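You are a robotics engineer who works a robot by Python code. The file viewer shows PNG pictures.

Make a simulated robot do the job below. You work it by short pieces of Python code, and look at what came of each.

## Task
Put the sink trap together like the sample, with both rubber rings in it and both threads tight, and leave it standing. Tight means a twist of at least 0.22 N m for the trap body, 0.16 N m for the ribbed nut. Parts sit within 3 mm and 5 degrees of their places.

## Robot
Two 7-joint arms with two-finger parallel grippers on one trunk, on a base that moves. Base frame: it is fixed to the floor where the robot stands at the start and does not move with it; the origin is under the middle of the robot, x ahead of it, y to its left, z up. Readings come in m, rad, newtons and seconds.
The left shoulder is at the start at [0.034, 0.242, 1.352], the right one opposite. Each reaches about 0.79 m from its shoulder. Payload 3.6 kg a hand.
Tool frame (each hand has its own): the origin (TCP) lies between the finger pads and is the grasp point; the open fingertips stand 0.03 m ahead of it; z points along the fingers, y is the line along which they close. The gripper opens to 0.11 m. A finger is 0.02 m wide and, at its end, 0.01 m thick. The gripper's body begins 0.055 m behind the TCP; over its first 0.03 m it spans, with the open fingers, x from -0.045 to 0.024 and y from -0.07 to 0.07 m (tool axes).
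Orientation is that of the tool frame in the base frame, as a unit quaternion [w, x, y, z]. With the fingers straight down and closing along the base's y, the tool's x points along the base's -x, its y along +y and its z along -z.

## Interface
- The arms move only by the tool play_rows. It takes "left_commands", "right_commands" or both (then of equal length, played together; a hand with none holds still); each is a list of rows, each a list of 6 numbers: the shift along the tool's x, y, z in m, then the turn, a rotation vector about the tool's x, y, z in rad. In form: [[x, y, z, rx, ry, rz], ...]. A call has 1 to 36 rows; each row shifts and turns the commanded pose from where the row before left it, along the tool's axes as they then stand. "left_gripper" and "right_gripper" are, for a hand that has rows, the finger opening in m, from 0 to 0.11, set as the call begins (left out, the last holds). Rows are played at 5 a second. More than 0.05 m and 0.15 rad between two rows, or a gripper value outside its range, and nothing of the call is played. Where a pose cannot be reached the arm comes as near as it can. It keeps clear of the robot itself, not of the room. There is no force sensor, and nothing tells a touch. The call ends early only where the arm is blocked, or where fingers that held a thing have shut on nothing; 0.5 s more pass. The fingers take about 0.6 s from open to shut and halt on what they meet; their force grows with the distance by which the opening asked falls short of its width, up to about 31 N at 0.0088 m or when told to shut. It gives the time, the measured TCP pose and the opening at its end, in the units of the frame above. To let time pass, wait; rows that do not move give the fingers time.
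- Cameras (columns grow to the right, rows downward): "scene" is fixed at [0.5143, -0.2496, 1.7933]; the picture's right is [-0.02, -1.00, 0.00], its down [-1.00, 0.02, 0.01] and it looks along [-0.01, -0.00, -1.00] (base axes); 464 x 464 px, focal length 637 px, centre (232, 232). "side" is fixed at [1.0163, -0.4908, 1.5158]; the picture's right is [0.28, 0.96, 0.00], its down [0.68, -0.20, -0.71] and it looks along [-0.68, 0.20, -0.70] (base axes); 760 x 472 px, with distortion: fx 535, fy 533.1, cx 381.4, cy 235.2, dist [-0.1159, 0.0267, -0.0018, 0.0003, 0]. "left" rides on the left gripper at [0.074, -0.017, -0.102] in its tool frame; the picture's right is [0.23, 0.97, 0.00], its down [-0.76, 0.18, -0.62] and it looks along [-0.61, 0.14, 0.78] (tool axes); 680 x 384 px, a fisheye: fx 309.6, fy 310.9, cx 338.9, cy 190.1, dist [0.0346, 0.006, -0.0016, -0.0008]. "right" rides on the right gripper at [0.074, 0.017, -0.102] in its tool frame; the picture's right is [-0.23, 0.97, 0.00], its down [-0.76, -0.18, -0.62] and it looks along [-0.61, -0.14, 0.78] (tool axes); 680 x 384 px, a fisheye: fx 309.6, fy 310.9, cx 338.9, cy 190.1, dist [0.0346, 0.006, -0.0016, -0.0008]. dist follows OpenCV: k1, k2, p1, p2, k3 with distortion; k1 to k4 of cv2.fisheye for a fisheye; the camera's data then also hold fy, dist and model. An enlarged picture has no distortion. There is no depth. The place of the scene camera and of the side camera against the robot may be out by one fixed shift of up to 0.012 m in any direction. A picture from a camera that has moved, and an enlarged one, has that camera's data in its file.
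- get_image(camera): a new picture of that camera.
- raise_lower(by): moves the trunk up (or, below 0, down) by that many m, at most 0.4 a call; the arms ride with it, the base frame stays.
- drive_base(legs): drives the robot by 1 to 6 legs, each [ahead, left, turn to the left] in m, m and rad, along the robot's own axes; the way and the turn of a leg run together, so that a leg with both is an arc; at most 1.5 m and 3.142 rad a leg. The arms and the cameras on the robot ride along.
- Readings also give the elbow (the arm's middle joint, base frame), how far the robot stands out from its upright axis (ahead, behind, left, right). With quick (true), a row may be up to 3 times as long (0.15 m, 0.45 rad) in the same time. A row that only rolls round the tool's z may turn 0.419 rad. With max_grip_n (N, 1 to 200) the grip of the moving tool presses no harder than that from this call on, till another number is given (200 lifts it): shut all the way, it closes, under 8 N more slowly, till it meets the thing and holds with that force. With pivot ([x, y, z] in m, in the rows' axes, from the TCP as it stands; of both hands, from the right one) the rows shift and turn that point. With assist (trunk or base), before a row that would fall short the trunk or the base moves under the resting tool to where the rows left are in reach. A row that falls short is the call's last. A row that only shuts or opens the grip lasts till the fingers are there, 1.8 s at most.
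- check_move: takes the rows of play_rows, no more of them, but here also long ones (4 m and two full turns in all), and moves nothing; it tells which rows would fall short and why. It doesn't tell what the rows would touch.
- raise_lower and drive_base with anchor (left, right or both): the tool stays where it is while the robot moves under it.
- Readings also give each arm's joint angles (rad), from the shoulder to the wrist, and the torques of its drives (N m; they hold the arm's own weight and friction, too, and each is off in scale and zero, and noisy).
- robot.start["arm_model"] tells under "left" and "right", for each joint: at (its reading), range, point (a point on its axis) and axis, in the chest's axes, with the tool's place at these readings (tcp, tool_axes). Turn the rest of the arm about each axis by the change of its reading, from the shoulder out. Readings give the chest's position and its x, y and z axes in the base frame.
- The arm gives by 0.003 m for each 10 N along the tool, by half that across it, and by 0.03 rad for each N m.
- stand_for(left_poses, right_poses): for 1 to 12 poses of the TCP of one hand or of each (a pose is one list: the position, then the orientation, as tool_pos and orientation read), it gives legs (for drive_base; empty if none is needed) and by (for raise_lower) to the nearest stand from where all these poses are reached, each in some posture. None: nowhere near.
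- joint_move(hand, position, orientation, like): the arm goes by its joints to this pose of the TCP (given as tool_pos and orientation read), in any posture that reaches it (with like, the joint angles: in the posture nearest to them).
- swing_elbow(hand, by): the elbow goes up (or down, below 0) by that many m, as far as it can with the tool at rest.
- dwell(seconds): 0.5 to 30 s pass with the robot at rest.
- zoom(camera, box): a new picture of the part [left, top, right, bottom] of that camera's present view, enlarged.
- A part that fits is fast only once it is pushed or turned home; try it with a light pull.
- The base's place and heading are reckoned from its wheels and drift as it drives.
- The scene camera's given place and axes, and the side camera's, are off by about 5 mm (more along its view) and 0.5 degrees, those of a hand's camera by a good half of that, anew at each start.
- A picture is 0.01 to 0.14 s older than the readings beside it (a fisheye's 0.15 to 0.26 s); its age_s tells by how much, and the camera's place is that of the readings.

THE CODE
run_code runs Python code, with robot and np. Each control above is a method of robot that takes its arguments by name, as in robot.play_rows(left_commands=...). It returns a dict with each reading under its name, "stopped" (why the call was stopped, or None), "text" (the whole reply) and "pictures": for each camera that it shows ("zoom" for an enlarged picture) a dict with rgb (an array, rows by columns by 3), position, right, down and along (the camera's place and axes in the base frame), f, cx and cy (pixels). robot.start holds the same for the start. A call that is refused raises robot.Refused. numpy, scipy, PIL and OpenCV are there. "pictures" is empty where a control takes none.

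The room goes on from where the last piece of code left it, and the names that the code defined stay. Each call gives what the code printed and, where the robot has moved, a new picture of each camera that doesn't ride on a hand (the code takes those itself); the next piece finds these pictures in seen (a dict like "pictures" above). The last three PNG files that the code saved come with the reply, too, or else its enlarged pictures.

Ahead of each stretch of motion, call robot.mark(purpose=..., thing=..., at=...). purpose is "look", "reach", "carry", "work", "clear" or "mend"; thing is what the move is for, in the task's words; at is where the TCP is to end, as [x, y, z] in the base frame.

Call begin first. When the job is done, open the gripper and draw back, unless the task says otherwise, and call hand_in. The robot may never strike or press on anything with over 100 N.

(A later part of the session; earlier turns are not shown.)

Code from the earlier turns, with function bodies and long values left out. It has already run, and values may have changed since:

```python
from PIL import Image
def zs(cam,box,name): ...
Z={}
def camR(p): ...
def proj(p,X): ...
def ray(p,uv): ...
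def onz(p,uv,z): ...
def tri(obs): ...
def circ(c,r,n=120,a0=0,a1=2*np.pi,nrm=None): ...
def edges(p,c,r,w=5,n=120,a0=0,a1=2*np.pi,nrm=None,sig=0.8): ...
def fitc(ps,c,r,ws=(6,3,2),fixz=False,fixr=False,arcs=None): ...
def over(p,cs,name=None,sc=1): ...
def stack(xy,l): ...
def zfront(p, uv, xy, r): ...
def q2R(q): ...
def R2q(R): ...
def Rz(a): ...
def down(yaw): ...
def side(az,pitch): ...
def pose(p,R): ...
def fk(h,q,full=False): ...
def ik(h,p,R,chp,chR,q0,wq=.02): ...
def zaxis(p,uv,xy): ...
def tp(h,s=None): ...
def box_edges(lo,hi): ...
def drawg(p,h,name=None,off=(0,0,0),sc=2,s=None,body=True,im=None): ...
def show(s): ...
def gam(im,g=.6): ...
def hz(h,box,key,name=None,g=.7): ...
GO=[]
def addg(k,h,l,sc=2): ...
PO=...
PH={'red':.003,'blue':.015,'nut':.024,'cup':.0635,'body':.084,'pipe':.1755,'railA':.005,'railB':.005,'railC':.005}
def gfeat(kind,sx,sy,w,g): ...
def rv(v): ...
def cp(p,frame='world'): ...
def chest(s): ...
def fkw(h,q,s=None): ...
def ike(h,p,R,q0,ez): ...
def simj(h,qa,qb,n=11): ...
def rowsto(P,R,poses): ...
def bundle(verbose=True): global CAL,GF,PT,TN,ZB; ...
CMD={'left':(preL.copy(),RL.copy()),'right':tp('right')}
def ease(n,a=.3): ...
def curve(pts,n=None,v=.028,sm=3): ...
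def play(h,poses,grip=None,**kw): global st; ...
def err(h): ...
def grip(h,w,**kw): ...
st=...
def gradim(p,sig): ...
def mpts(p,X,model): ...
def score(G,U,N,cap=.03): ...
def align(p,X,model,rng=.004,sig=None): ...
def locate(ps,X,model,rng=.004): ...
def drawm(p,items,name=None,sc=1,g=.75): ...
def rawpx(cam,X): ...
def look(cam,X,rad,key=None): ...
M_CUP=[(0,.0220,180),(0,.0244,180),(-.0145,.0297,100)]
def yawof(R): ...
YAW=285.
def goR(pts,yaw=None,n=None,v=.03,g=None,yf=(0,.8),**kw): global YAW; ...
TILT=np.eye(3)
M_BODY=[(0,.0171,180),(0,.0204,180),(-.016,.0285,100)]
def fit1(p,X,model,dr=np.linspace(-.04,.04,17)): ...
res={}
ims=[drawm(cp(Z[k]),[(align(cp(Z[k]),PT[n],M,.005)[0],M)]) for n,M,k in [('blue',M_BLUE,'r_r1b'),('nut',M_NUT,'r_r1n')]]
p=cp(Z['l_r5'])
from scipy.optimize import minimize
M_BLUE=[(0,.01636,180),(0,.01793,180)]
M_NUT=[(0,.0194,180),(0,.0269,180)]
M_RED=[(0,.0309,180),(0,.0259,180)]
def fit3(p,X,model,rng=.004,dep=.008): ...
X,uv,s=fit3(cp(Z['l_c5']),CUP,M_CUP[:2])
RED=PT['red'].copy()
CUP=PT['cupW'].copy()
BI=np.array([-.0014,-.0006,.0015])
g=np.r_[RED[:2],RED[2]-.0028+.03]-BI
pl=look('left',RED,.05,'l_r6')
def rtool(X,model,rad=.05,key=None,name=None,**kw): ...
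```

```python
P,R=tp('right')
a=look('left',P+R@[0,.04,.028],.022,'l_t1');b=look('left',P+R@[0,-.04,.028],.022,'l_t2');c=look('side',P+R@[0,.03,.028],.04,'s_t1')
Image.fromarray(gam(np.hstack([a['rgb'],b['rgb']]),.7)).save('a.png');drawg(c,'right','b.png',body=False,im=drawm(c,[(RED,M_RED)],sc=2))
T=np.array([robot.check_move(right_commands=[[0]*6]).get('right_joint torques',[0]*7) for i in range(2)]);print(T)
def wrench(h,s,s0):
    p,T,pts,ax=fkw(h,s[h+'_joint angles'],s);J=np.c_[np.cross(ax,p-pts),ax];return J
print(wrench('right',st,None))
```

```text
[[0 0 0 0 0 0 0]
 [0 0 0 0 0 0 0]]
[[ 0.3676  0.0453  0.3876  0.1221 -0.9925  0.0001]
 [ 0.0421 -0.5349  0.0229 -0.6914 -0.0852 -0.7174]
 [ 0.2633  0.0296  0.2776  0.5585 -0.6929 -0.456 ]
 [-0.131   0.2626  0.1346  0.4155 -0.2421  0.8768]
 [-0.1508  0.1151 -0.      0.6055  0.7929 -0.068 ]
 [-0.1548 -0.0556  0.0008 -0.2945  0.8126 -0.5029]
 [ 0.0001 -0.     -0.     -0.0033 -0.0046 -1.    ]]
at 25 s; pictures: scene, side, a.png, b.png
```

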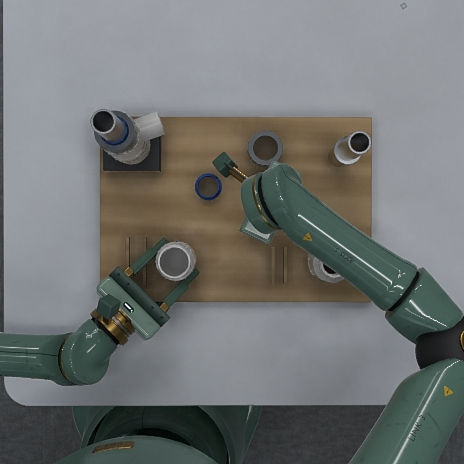

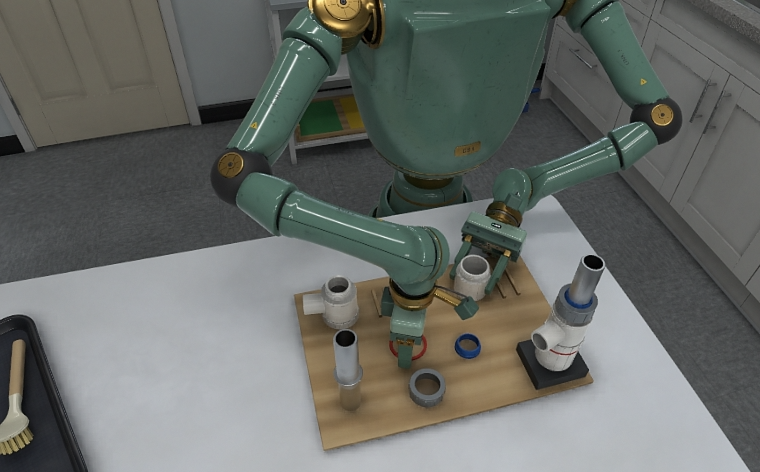

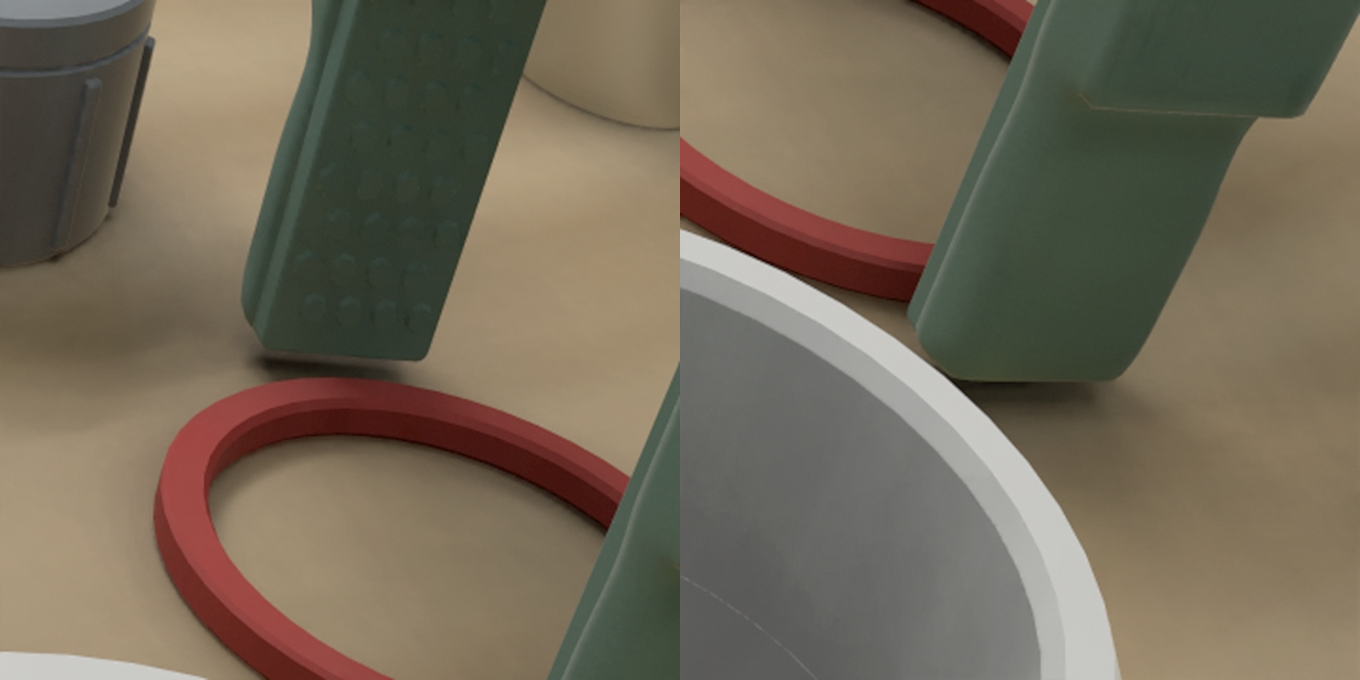

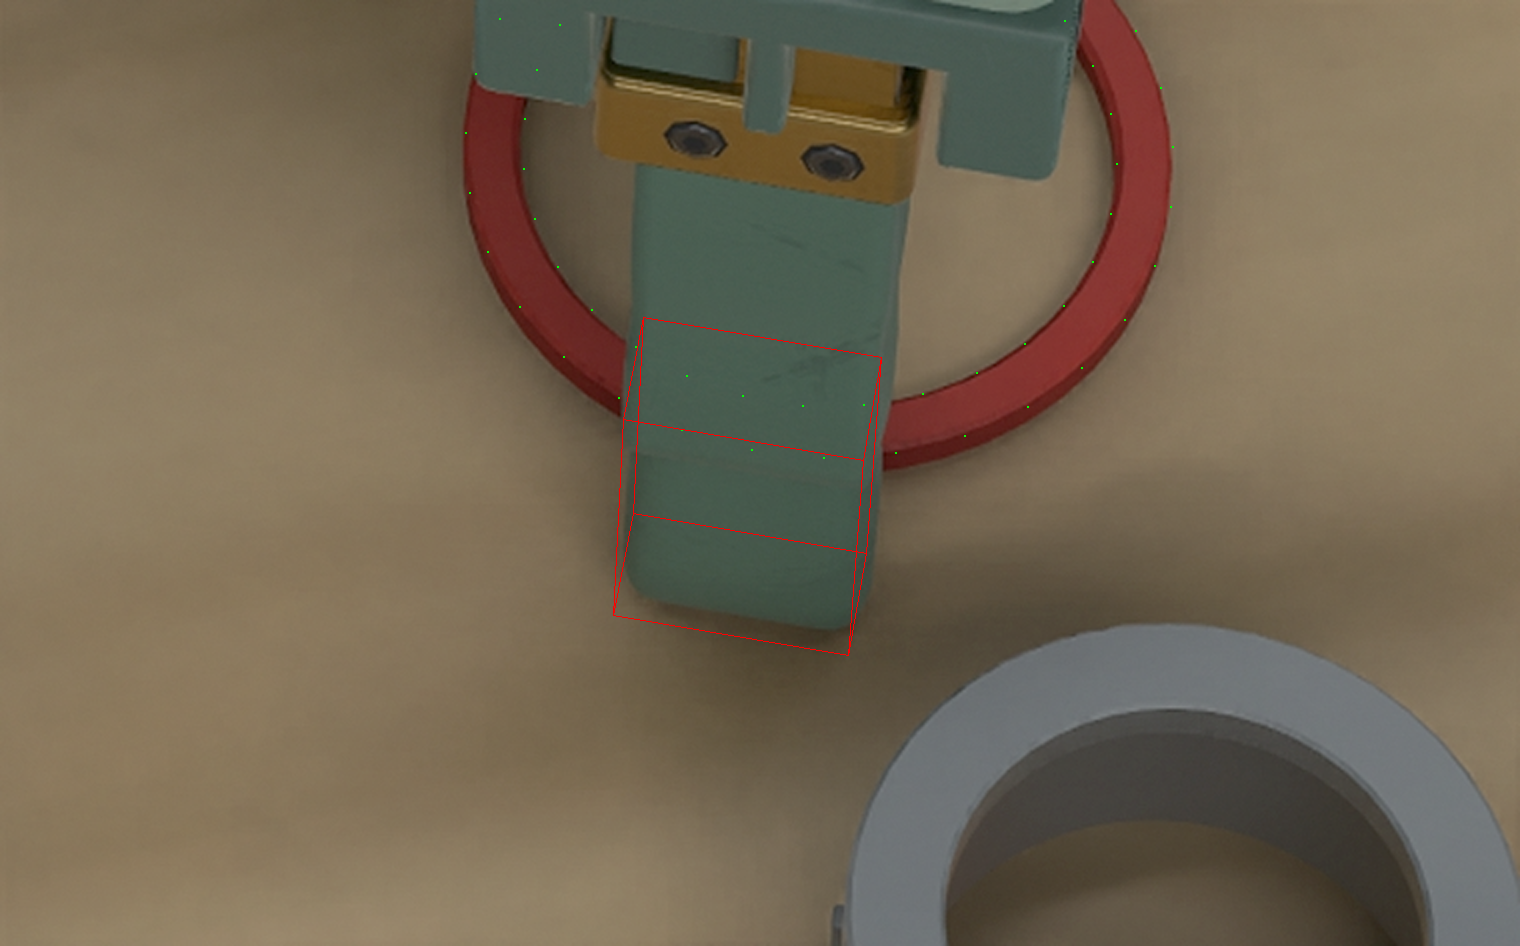

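```python
goR([CMD['right'][0]-[0,0,.001]],n=1);err('right')
a=look('left',P+R@[0,.04,.028],.022,'l_t3')
grip('right',0.0,max_grip_n=12);err('right')
print(rtool(RED,M_RED))
b=look('left',P+R@[0,.04,.028],.022,'l_t4')
Image.fromarray(gam(np.hstack([a['rgb'],b['rgb']]),.7)).save('a.png')
```

```text
right t 25.5 pos [ 0.5382 -0.3064  0.7907] err mm [-0.7 -1.   2.1] rot mrad [0.  0.  4.3] w 0.0718 q7 -0.757 tau [ 7.92  3.16  5.48  2.06  0.15 -0.05  0.11]
right t 26.5 pos [ 0.5383 -0.3063  0.7907] err mm [-0.6 -0.9  2.1] rot mrad [ 1.7  1.  -1.2] w 0.0612 q7 -0.752 tau [8.45 3.71 4.98 2.29 0.22 0.27 0.04]
(array([-0.0011, -0.0002,  0.0273]), array([ 0.5376, -0.3072,  0.7634]), np.float64(2.186273462389537))
at 27 s; pictures: scene, side, a.png
```

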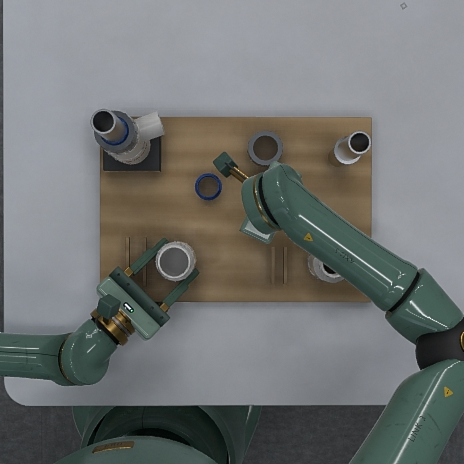

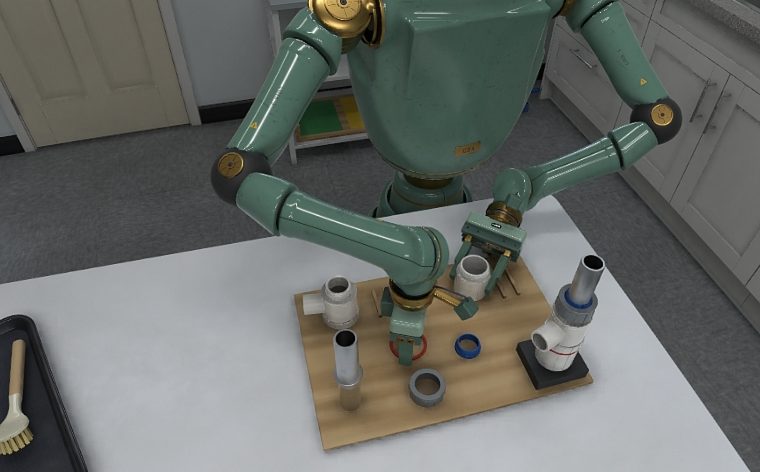

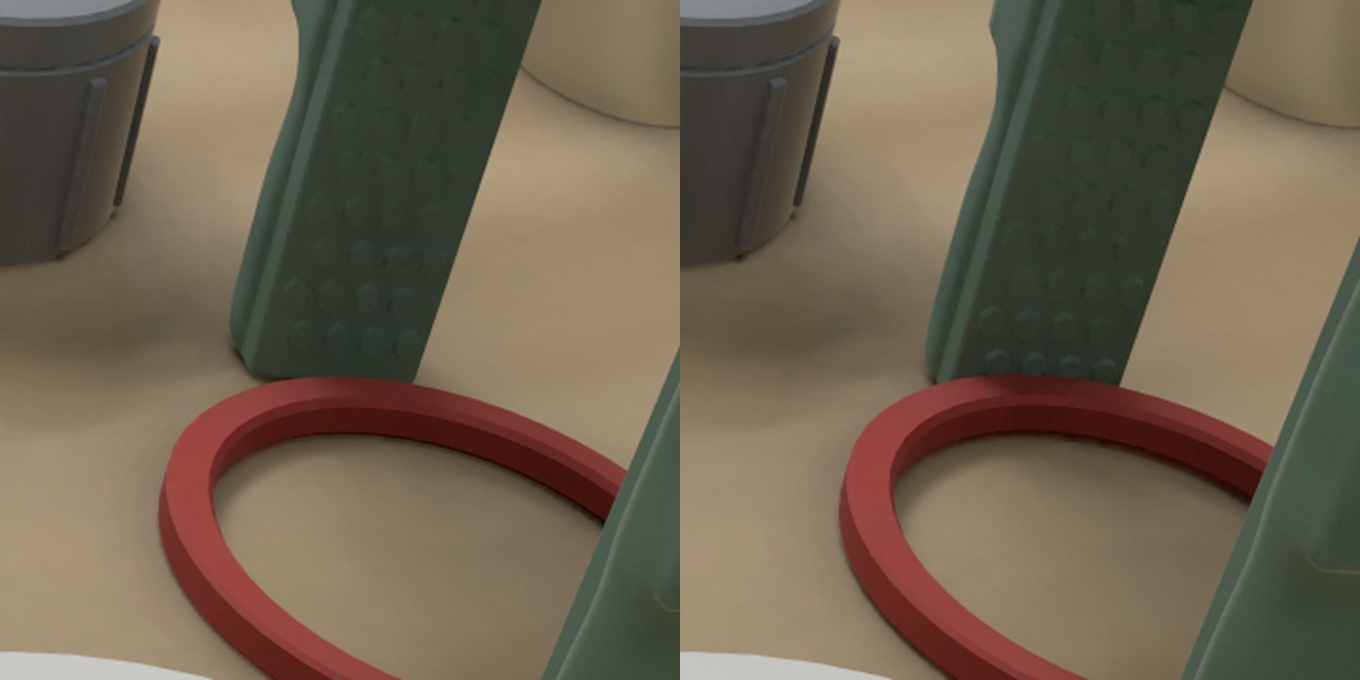

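```python
GO=[o for o in GO if o[0] not in('s_c1','t_c1','s_r1','l_r5')]
for n in PO: PO[n]=[o for o in PO[n] if o[0] not in('l_c1','r_r1','r_r1b','r_r1n')]
look('right',PT['blue'],.045,'r_r2b');look('right',PT['nut'],.045,'r_r2n');look('right',RED,.05,'r_r2r');look('left',RED,.05,'l_r2r');look('side',RED,.05,'s_r2r')
for n,M,k in [('nut',M_NUT,'r_r2n')]:
    X,uv,s=fit3(cp(Z[k]),PT[n],M);print(n,k,((X-PT[n])*1000).round(1),uv,s);PO[n].append((k,uv))
PO['red2']=[(k,align(cp(Z[k]),RED,M_RED,.003)[1]) for k in('r_r2r','l_r2r','s_r2r')];PH['red2']=PH['red']=.0035
bundle()
CUP=PT['cupW'].copy()
def goR(pts,yaw=None,n=None,v=.03,g=None,yf=(0,.8),hold=1,**kw):
    "right hand, fingers down, along a rounded path, turning on the way"
    global YAW
    yaw=YAW if yaw is None else yaw
    pts=[CMD['right'][0]]+[np.array(p,float) for p in pts]
    n=n or max(len(curve(pts,None,v)),int(np.ceil(abs(np.radians(yaw-YAW))/.145/(yf[1]-yf[0])*1.13))+1 if yaw!=YAW else 0)
    Q=curve(pts,n);i0=int(round(yf[0]*n));i1=max(i0+1,int(round(yf[1]*n)));f=np.r_[np.zeros(i0),ease(i1-i0,.15),np.ones(n-i1)]
    ps=[(p,TILT@down(YAW+(yaw-YAW)*a)) for p,a in zip(Q,f)]
    r=play('right',ps+ps[-1:]*hold,g,**kw);YAW=yaw;return r
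BI=np.array([-.0007,-.0005,0])
tgt=CUP+[0,0,.031+.005]-BI-down(243)@[-.0008,0,0]
robot.mark(purpose='carry',thing='red rubber ring',at=list(map(float,tgt-[0,0,.02])))
p0=CMD['right'][0]
goR([p0+[0,0,.05],p0*.75+tgt*.25+[0,0,.075],tgt+[0,0,.03],tgt],hold=2);err('right')
P,R=tp('right');X=P+R@[-.0008,0,.0273]
pl=look('left',CUP,.055,'l_p1');ps=look('side',CUP,.05,'s_p1');pr=look('right',CUP,.05,'r_p1')
Xr,_,s=fit3(pr,X,M_RED);Xc,_,s2=fit3(pr,CUP,M_CUP[:2]);print('right cam ring',R.T@(Xr-P),'cup',R.T@(Xc-P),Xc,s,s2,'ring-cup',Xr-Xc)
Xl,_,s=fit3(pl,X,M_RED);print('left cam ring-cup',Xl-CUP,s)
drawm(pl,[(Xl,M_RED),(CUP,M_CUP)],'a.png');drawm(ps,[(Xr,M_RED),(CUP,M_CUP)],'b.png');drawm(pr,[(Xr,M_RED),(Xc,M_CUP[:2])],'c.png');
```

```text
nut r_r2n [ 0.4 -1.8 -1.6] [254.1314 327.361 ] 1.827880172873875
rms 0.7172185820754923 max 3.6138894372795827
[[-0.0096  0.0043 -0.0128  0.0011 -0.003   0.0003]
 [-0.0111  0.0056 -0.0112 -0.0067  0.004   0.0046]
 [-0.0024  0.0011  0.0009 -0.002   0.0008  0.0013]
 [-0.0034  0.0039 -0.0017 -0.0082 -0.004  -0.0009]]
drift [ 0.0024 -0.0006  0.0002] board 0.7613589855534505 0.0007473276811994716 g [ 0.0228  0.0454  0.0249 -0.0629  0.0055  0.0155 -0.0478  0.0095  0.013  -0.0643]
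red [ 0.5373 -0.3065  0.7645]
blue [ 0.5699 -0.2141  0.7765]
nut [ 0.6274 -0.3053  0.7844]
cup [ 0.524  -0.0867  0.8248]
body [ 0.4474 -0.3996  0.8425]
pipe [ 0.6137 -0.4219  0.9319]
spipe [ 0.637  -0.0957  1.0039]
railA [ 0.4916 -0.1113  0.7677]
railB [ 0.4132 -0.1093  0.7677]
railC [ 0.414  -0.0817  0.7677]
cupW [ 0.4546 -0.1622  0.826 ]
red2 [ 0.5374 -0.3064  0.7649]
(0.0, 'left') [-0.0009 -0.0029 -0.0016 -0.0014  0.0017 -0.0019]
(0.0, 'right') [ 0.0012  0.0027 -0.0009  0.0004 -0.0014  0.0005]
(4.2, 'left') [ 0.0006 -0.0009  0.001  -0.002  -0.0024 -0.0005]
(4.2, 'right') [ 0.0007  0.0015  0.0003 -0.002  -0.      0.0015]
(24.4, 'left') [-0.0003 -0.0007  0.0002  0.0004  0.0009 -0.0023]
(26.5, 'left') [-0.0005 -0.0005  0.0003 -0.0003 -0.0001 -0.0008]
(26.5, 'right') [-0.0002  0.0006  0.001  -0.      0.0002  0.0005]
right t 29.3 pos [ 0.4564 -0.1608  0.8612] err mm [ 0.7  0.1 -0.8] rot mrad [ 2.4  3.8 -1.2] w 0.0609 q7 -0.23 tau [10.98  0.05  7.56  2.26  0.02  0.03  0.05]
right cam ring [-0.0011 -0.0001  0.0273] cup [-0.0005 -0.0009  0.0379] [ 0.4553 -0.1607  0.8233] 2.1604706933973956 1.4601595815320443 ring-cup [ 0.0004 -0.0009  0.0106]
left cam ring-cup [-0.0004 -0.0008  0.0086] 1.3342861316439039
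at 29 s; pictures: scene, side, a.png, b.png, c.png
```

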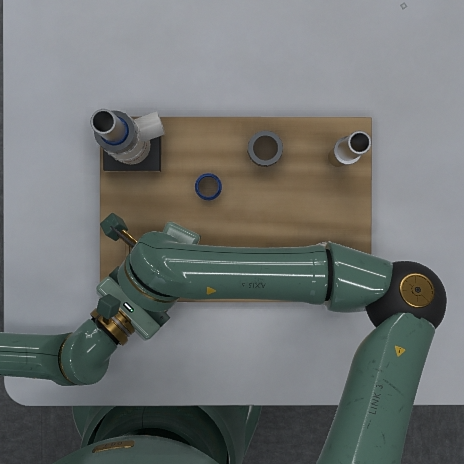

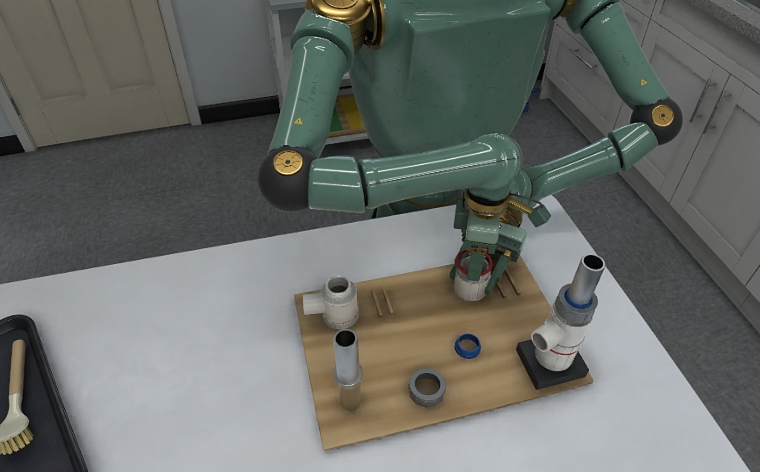

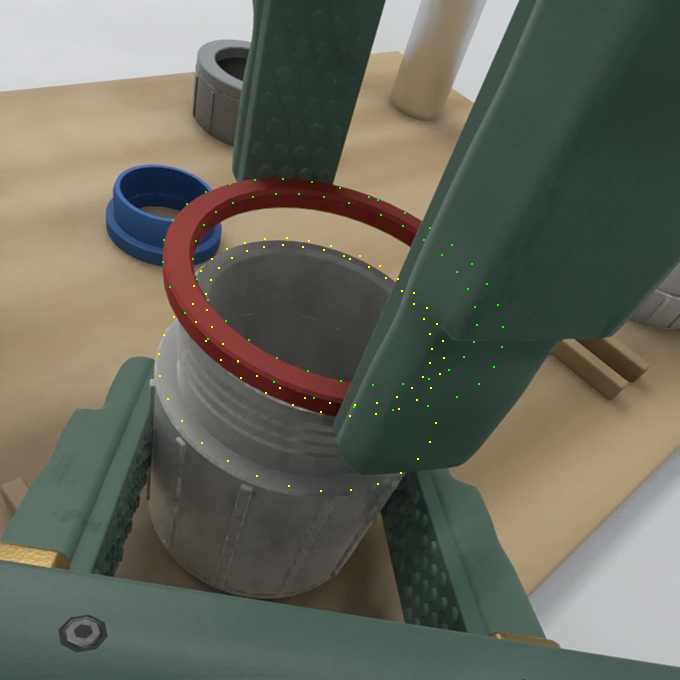

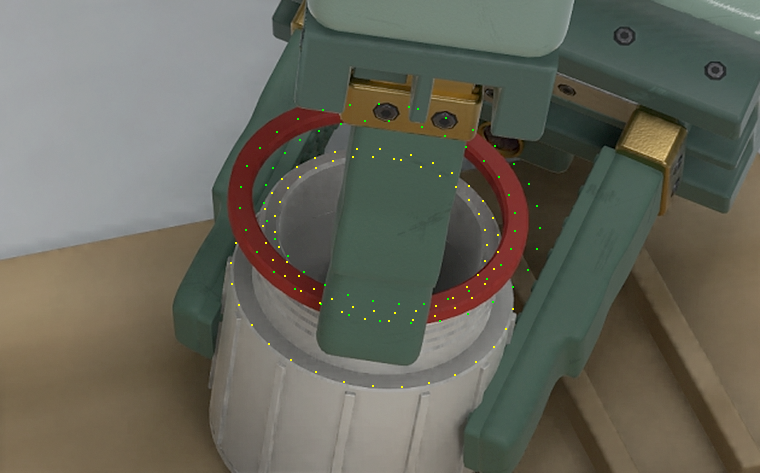

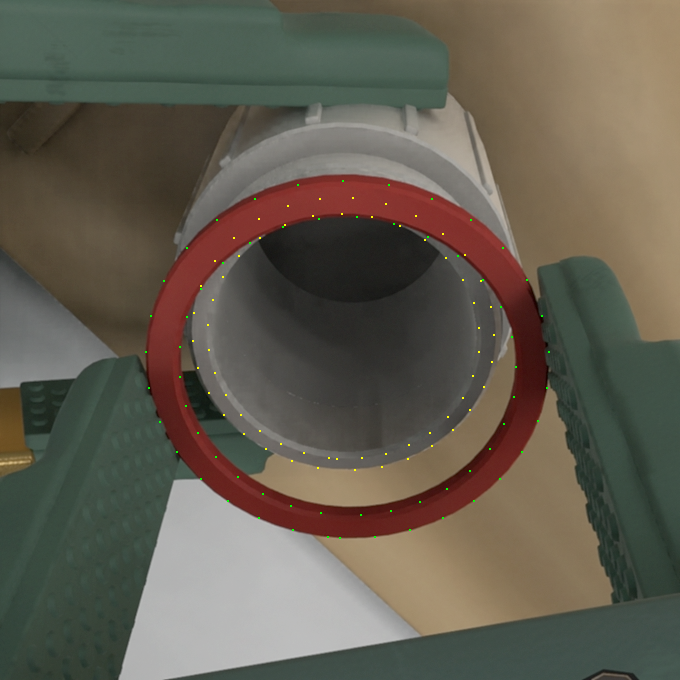

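```python
def rel(ps,XA,MA,XB,MB,rng=.004,names=None):
    "A minus B from several views, each view's own shift cancelling"
    A=np.zeros((3,3));b=np.zeros(3);obs=[]
    for i,p in enumerate(ps):
        ma=MA[i] if isinstance(MA,tuple) else MA;mb=MB[i] if isinstance(MB,tuple) else MB
        a,_,sa=align(p,XA,ma,rng);c,_,sb=align(p,XB,mb,rng)
        d=a-p['position'];d/=np.linalg.norm(d);M=np.eye(3)-np.outer(d,d);A+=M;b+=M@(a-c);obs.append((M,a-c))
        l=np.cross(d,[0,0,1]);l/=np.linalg.norm(l);print(' ',p['cam'],'lateral dir',l.round(2),'%.2f mm'%(l@(a-c)*1000),'scores %.2f %.2f'%(sa,sb),'B shift',((c-XB)*1000).round(1))
        if names:drawm(p,[(a,ma),(c,mb)],names[i])
    x=np.linalg.solve(A,b);print('  rel mm',(x*1000).round(2),'res',[round(float(np.linalg.norm(M@(x-v))*1000),2) for M,v in obs]);return x
d=rel([pl,ps,pr],CUP+[0,-.001,.009],M_RED,CUP,M_CUP,.003)
```

```text
left lateral dir [-0.84 -0.55  0.  ] 3.29 mm scores 1.40 1.04 B shift [2.2 1.4 0.1]
  side lateral dir [ 0.5   0.86 -0.  ] -1.78 mm scores 1.51 1.07 B shift [ 0.2  0.2 -0. ]
  right lateral dir [-0.72  0.69  0.  ] -1.00 mm scores 2.11 1.42 B shift [ 1.2  2.2 -1.3]
  rel mm [-1.29 -1.99  8.  ] res [1.13, 0.67, 0.88]
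at 29 s; pictures: none, as the robot has not moved
```

```python
p0=CMD['right'][0]+[.0002,.0016,0];R0=CMD['right'][1]
play('right',[(p0-[0,0,z],R0) for z in (.001,.003,.006,.010,.014,.0175,.0192,.0192,.0192)]);err('right')
pl=look('left',CUP-[0,0,.01],.055,'l_p2');ps=look('side',CUP,.05,'s_p2');pr=look('right',CUP,.05,'r_p2')
X=CUP-[0,0,.011]
drawm(pl,[(X,M_RED),(CUP,M_CUP[:2])],'a.png');drawm(ps,[(X,M_RED),(CUP,M_CUP[:2])],'b.png');drawm(pr,[],'c.png');
```

```text
right t 31.1 pos [ 0.456 -0.159  0.841] err mm [ 0.1  0.3 -1.8] rot mrad [ 2.4  3.8 -1.2] w 0.0609 q7 -0.222 tau [11.35  0.88  7.49  2.66 -0.03  0.1   0.1 ]
at 31 s; pictures: scene, side, a.png, b.png, c.png
```

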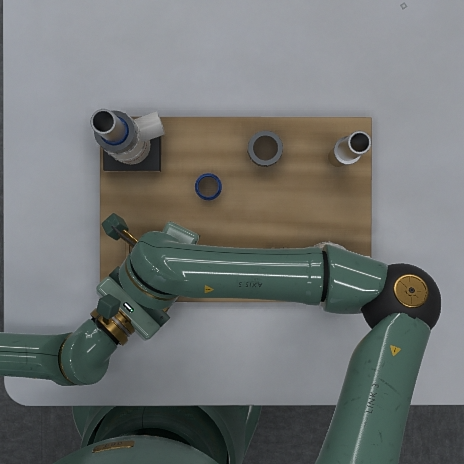

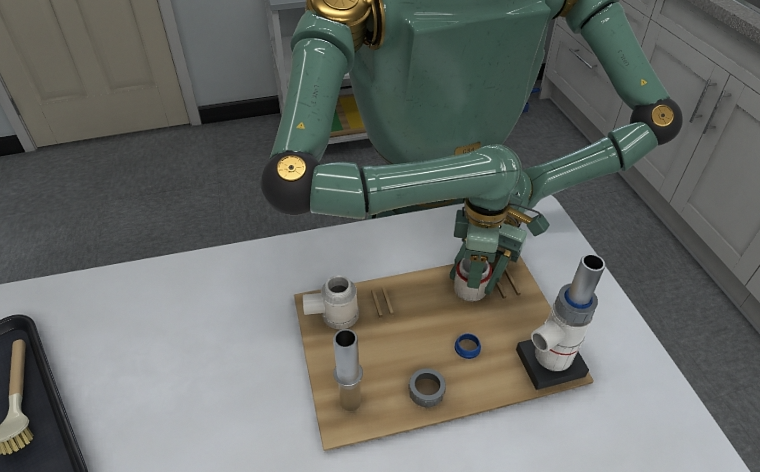

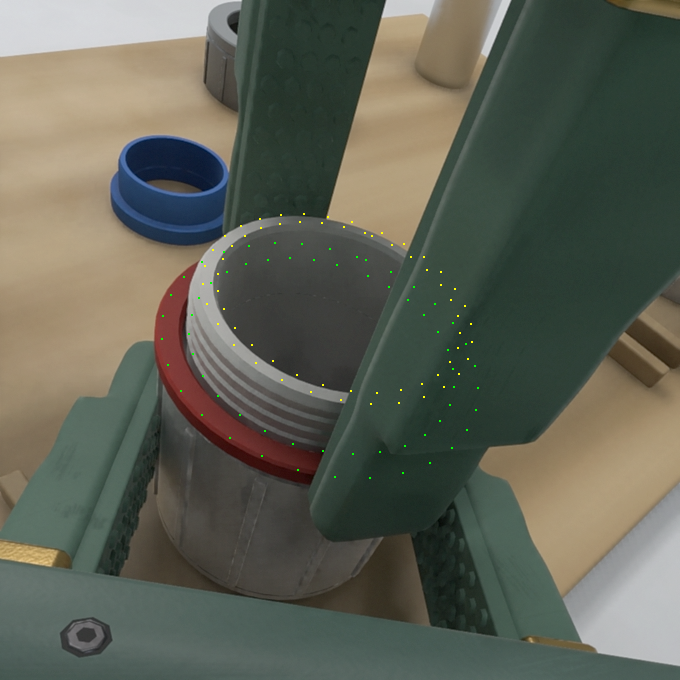

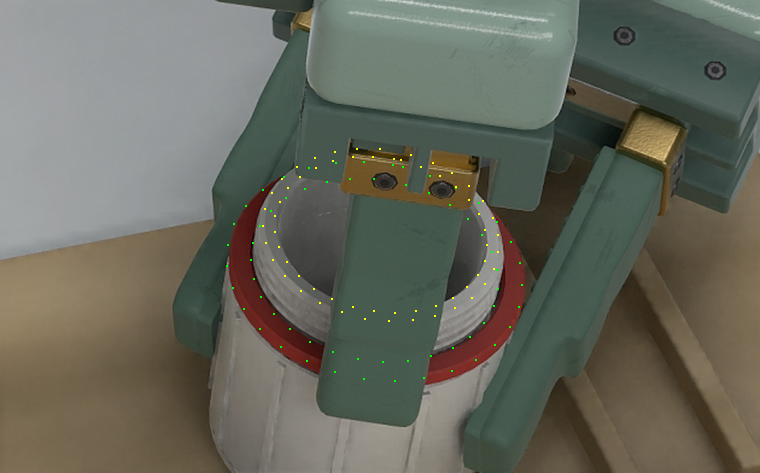

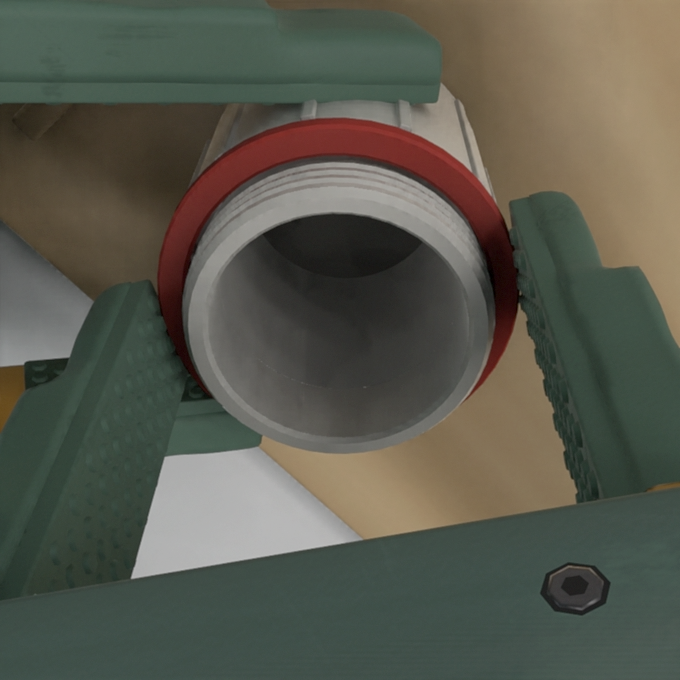

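```python
AX=CMD['right'][0][:2]+(down(243)@[-.0011,-.0001,0])[:2]   # commanded xy that puts the TCP on the cup's axis
robot.mark(purpose='clear',thing='red rubber ring',at=list(map(float,CMD['right'][0]+[0,0,.04])))
grip('right',.076)
BODY=PT['body'].copy();BI=np.array([-.0007,-.0005,.0003])
g=np.r_[BODY[:2],.8345]-BI
robot.mark(purpose='reach',thing='trap body',at=list(map(float,g)))
p0=CMD['right'][0]
goR([p0+[0,0,.045],p0*.85+g*.15+[0,0,.07],g*.85+p0*.15+[0,0,.085],g+[0,0,.065],g+[0,0,.027]],261.5,hold=2);err('right')
P,R=tp('right')
print(rtool(BODY,M_BODY,.055,name='a.png'))
ps=look('side',BODY,.06,'s_b1');drawg(ps,'right','b.png',body=False,sc=1,im=drawm(ps,[(BODY,M_BODY)]))
pt=look('scene',CUP,.05,'t_c6');ps=look('side',CUP,.05,'s_c6');pl=look('left',CUP-[0,0,.01],.05,'l_c6')
print(locate([pt,ps],CUP,M_CUP[:2],.002),locate([pt,ps],CUP-[0,0,.011],M_RED,.002),CUP)
drawm(pl,[],'c.png');
```

```text
right t 35.6 pos [ 0.447  -0.3999  0.8596] err mm [-1.1 -0.8 -1.6] rot mrad [-0.2 -2.8 -4.5] w 0.0759 q7 -0.939 tau [ 6.57  4.95  7.19  1.97 -0.05  0.03  0.12]
(array([-0.0012, -0.001 ,  0.0198]), array([ 0.4459, -0.401 ,  0.8398]), np.float64(1.4081869416537254))
(array([ 0.4548, -0.162 ,  0.8265]), array([0., 0.]), array([1.8303, 1.9167])) (array([ 0.4549, -0.1618,  0.8142]), array([0.0225, 0.0225]), array([2.5184, 1.6312])) [ 0.4546 -0.1622  0.826 ]
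at 36 s; pictures: scene, side, a.png, b.png, c.png
```

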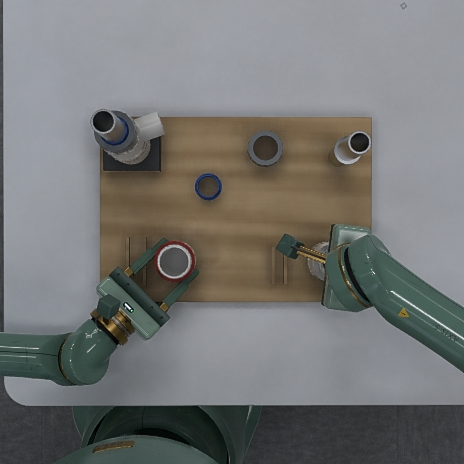

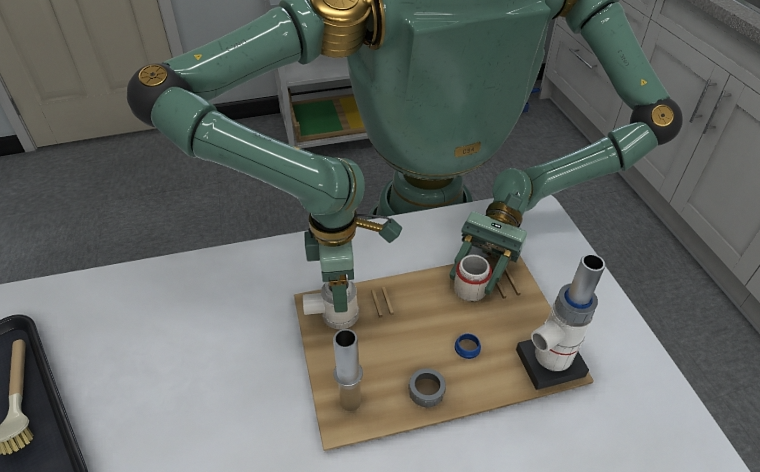

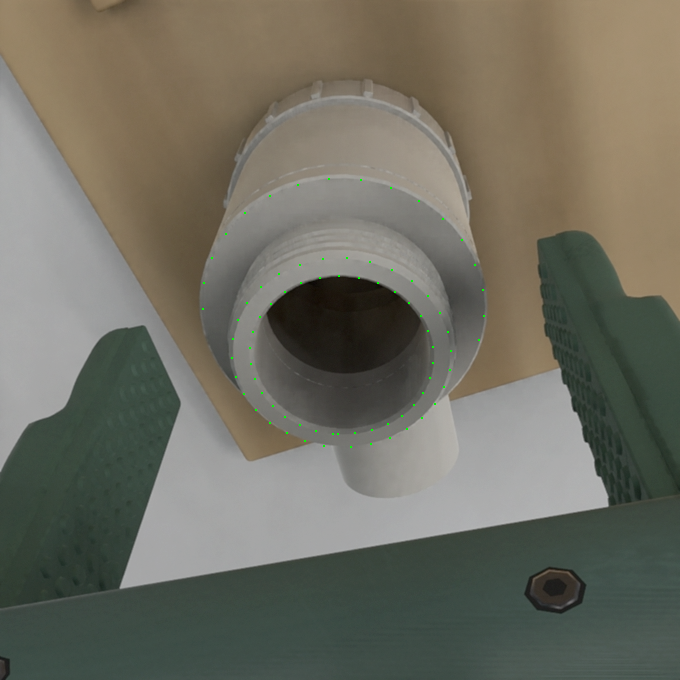

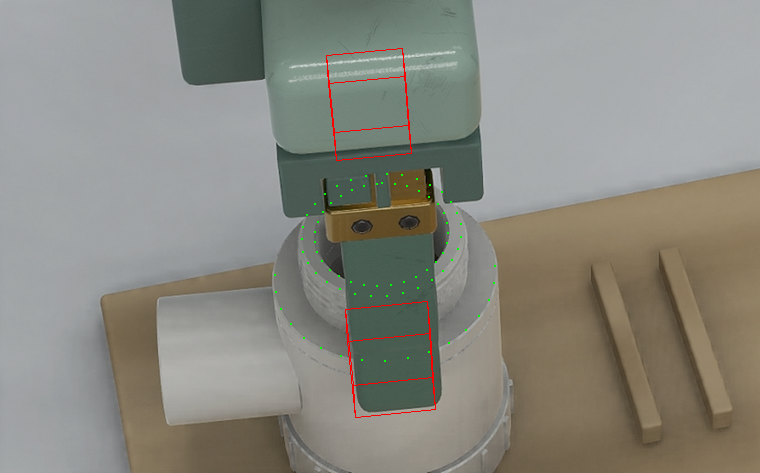

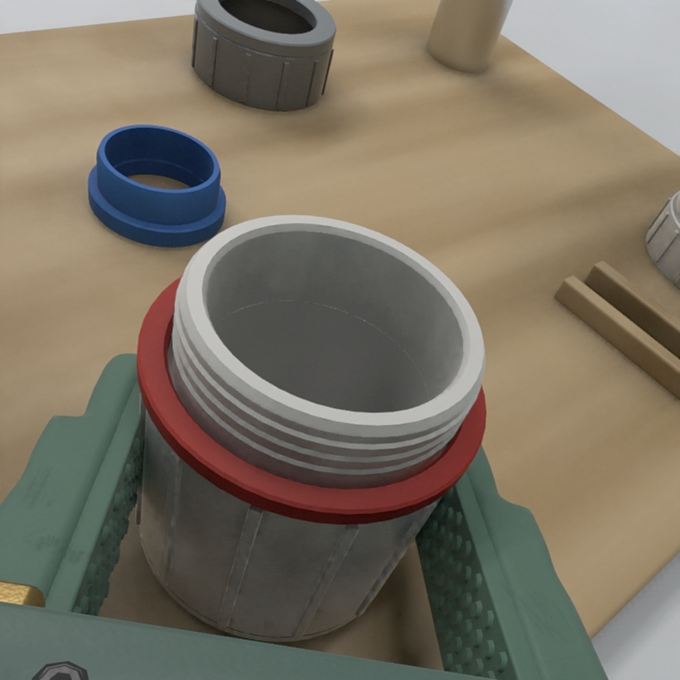

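```python
g=CMD['right'][0]+R@[-.0008,-.0009,.027]
goR([g],n=4,hold=0);grip('right',0.0,max_grip_n=18);err('right')
bt,_,s=rtool(BODY,M_BODY,.055);print('body top in tool',bt,s)
P,R=tp('right');ps=look('side',BODY,.06,'s_b2')
ZBODY=g[2]     # commanded z with the body standing on the board
tgt=np.r_[AX-(down(392)@[bt[0]*.6,bt[1]*.6,0])[:2],g[2]+.0645+.006]
p0=g
way=[p0+[0,0,.05],p0*.8+tgt*.2+[0,0,.075],tgt+[0,-.01,.028],tgt+[0,0,.012],tgt]
print(robot.check_move(right_commands=rowsto(*CMD['right'],[(way[1],down(290)),(way[2],down(392)),(tgt,down(392)),(tgt-[0,0,.012],down(280)),(tgt-[0,0,.012],down(170)),(tgt-[0,0,.012],down(66))]))['text'])
drawg(ps,'right','a.png',body=False,sc=1,im=drawm(ps,[(BODY,M_BODY)]));
```

```text
right t 37.8 pos [ 0.4487 -0.4     0.8354] err mm [ 1.6 -0.2  1.2] rot mrad [1.5 1.3 5.4] w 0.0589 q7 -0.918 tau [ 7.05  5.06  7.05  1.57 -0.14 -0.03  0.07]
body top in tool [-0.0009 -0.0001 -0.0059] 1.5562698311194334
every row is in reach
at 38 s; pictures: scene, side, a.png
```

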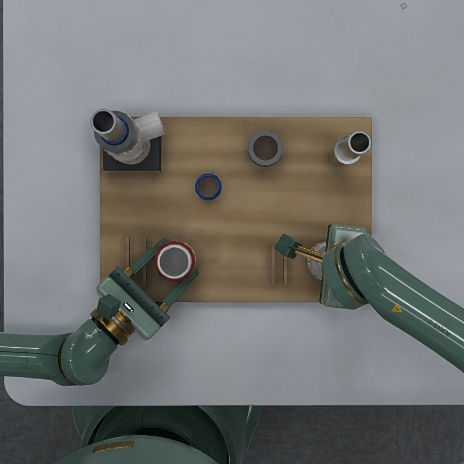

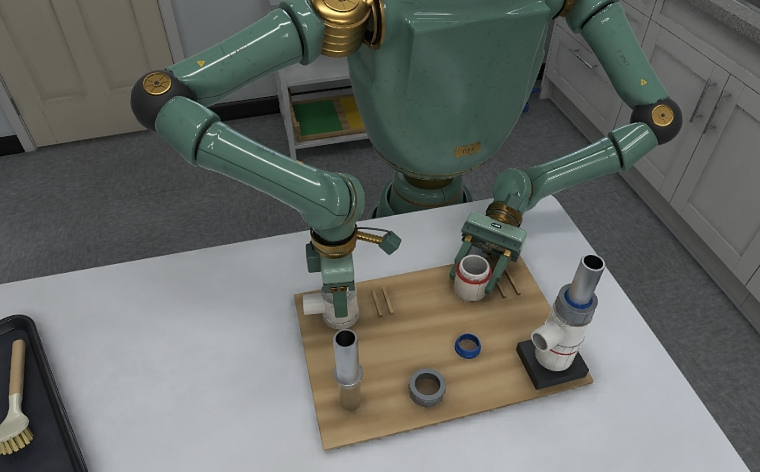

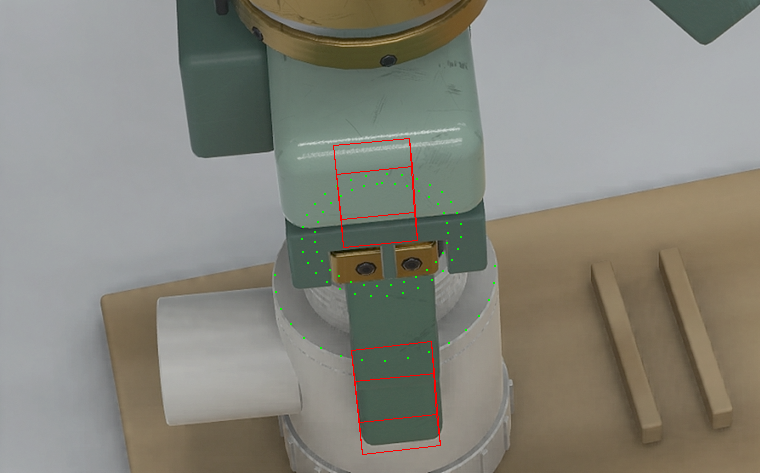

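```python
robot.mark(purpose='carry',thing='trap body',at=list(map(float,tgt-[0,0,.01])))
goR([p0+[0,0,.05],p0*.8+tgt*.2+[0,0,.075],tgt+[0,-.01,.03],tgt+[0,0,.016],tgt+[0,0,.006]],392,yf=(.1,.95),hold=2);err('right')
P,R=tp('right');bt2,_,s=rtool(P+R@bt,M_BODY,.055,key='r_b3');print(bt2,s)
XB=CUP+[0,0,.012]  # body's bottom centre
M_BB=[(0,.0303,80),(.0155,.0305,80),('c',.018,.06,.0288)]
pl=look('left',CUP,.06,'l_b3');ps=look('side',CUP+[0,0,.015],.065,'s_b3');pr=look('right',CUP,.06,'r_b3b')
XR=np.r_[CUP[:2]+[.0002,.0003],.8143];M_REDF=[(0,.0309,85),(-.0032,.0309,80)]
for p,n in((pl,'a.png'),(ps,'b.png'),(pr,'c.png')):drawm(p,[(XB,M_BB),(XR,M_REDF)],n)
```

```text
right t 42.7 pos [ 0.4539 -0.1606  0.911 ] err mm [-0.9 -0.1  0.3] rot mrad [ 1.9  0.6 -1.1] w 0.0589 q7 -2.656 tau [11.59  0.45  7.87  0.96 -0.05  0.06  0.11]
[-0.0009 -0.0001 -0.006 ] 1.7610391425137035
at 43 s; pictures: scene, side, a.png, b.png, c.png
```

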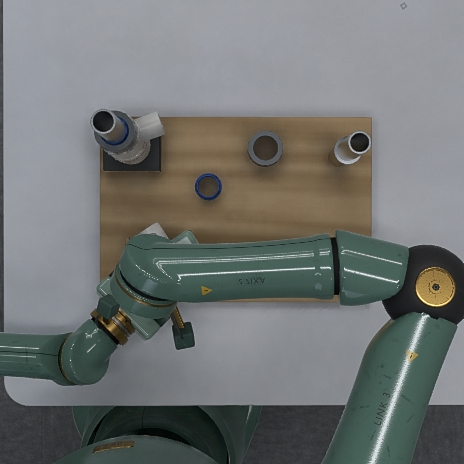

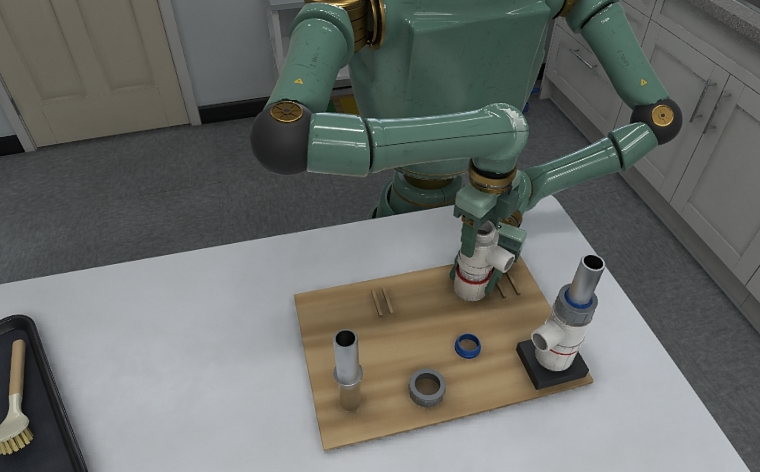

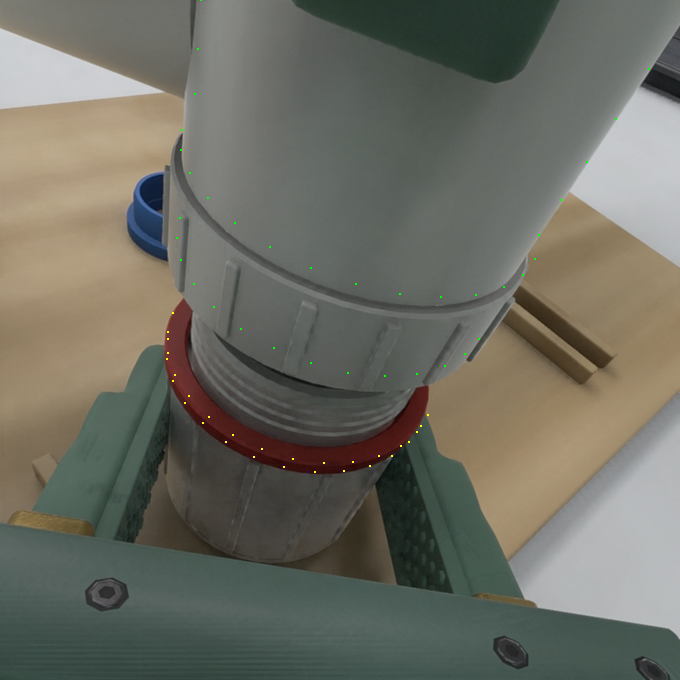

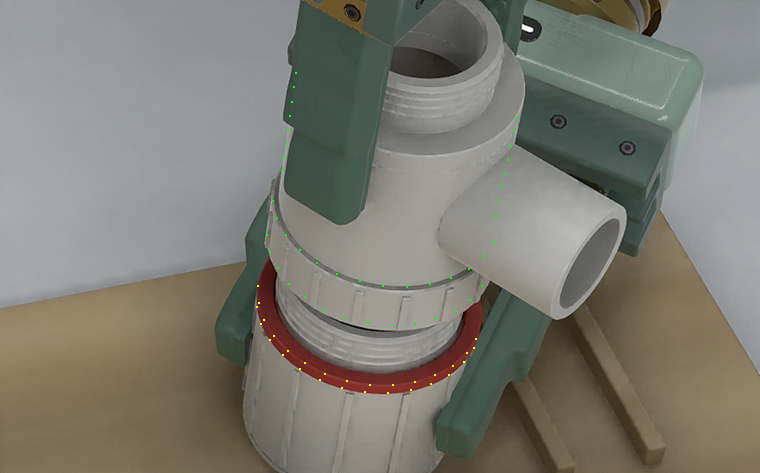

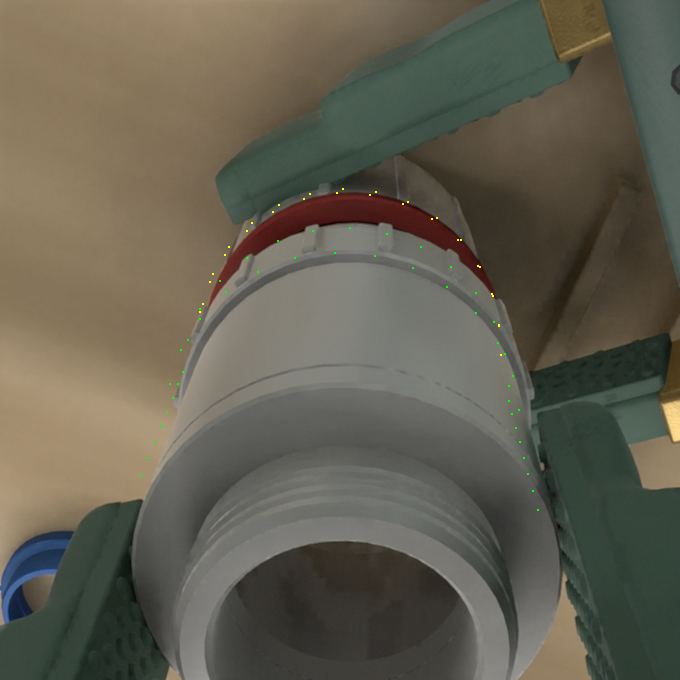

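```python
M_BB=[(0,.0303,80),(.0155,.0305,80),(.0165,.0288,80),('c',.018,.04,.0288)]
print(fit3(pl,XB,M_BB)[0]-CUP)
d=rel([pl,ps,pr],XB+[-.001,.0007,0],M_BB,XR,M_REDF,.003,names=['a.png','b.png','c.png'])
```

```text
[-0.0008  0.0023  0.0097]
  left lateral dir [-0.83 -0.56  0.  ] 0.31 mm scores 1.54 2.24 B shift [ 0.2  0.7 -0.5]
  side lateral dir [ 0.51  0.86 -0.  ] 0.53 mm scores 1.51 2.15 B shift [ 0.2 -0.1 -0.2]
  right lateral dir [ 0.27 -0.96  0.  ] -0.65 mm scores 1.78 2.08 B shift [0.1 1.1 0.2]
  rel mm [-0.64  0.65 21.35] res [0.15, 0.29, 0.17]
at 43 s; pictures: a.png, b.png, c.png
```

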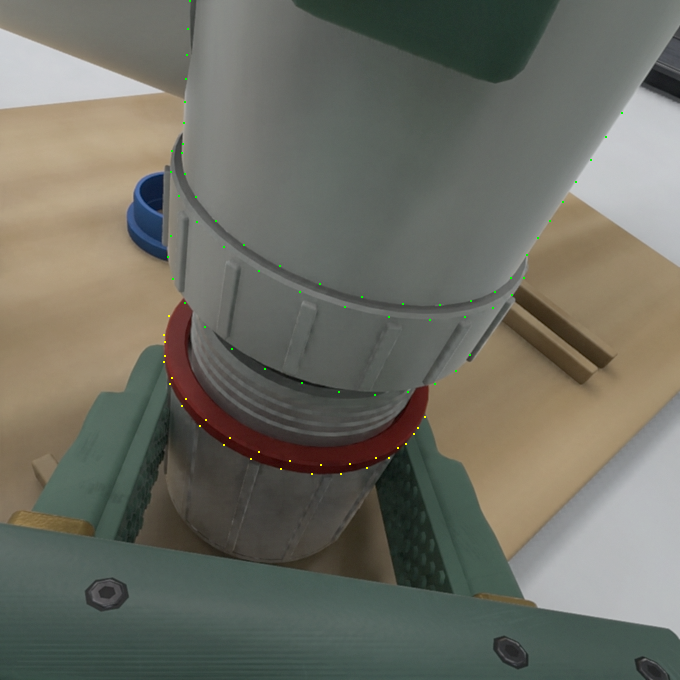

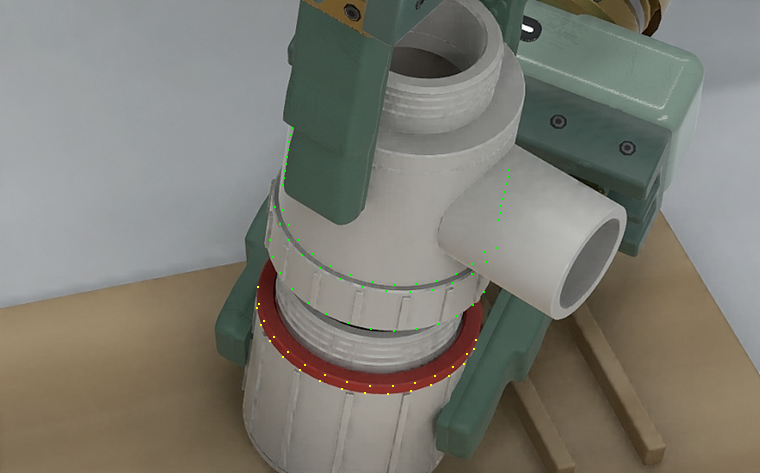

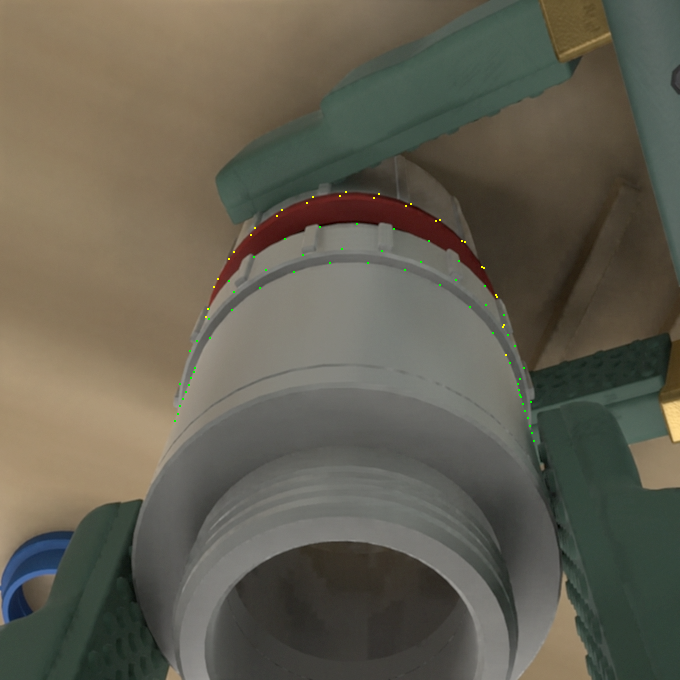

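```python
def gap(guess,name=None):
    pl=look('left',CUP,.06);ps=look('side',CUP+[0,0,.015],.065)
    return rel([pl,ps],XR+[0,0,guess],M_BB,XR,[(-.0032,.0309,80),(0,.0309,85)],.003,names=name)
p0=CMD['right'][0]+[.0005,-.0008,0];R0=CMD['right'][1];ZG0=p0[2]-.02135  # commanded z at zero gap
play('right',[(p0-[0,0,z],R0) for z in (.002,.006,.009,.0115,.0135,.015,.015,.015)]);err('right');err('left')
gap(.007,['a.png','b.png']);print('cmd gap',CMD['right'][0][2]-ZG0)
```

```text
right t 44.4 pos [ 0.456  -0.1616  0.8949] err mm [ 0.7 -0.3 -0.8] rot mrad [ 1.4  2.5 -1.1] w 0.0589 q7 -2.651 tau [12.6   0.36  8.29  0.85 -0.25  0.07  0.06]
left t 44.4 pos [ 0.4429 -0.1489  0.794 ] err mm [-0.  -0.9  0.8] rot mrad [ 1.9  3.2 -2.4] w 0.0571 q7 -1.012 tau [10.53 -2.    4.02  3.19 -0.62 -0.33  0.05]
  left lateral dir [-0.83 -0.56  0.  ] 0.24 mm scores 1.94 2.15 B shift [ 0.6  0.6 -0.3]
  side lateral dir [ 0.51  0.86 -0.  ] -0.65 mm scores 1.71 2.31 B shift [ 0.2  0.  -0.1]
  rel mm [ 0.12 -0.74  5.43] res [0.08, 0.08]
cmd gap 0.006349999999999967
at 44 s; pictures: scene, side, a.png, b.png
```

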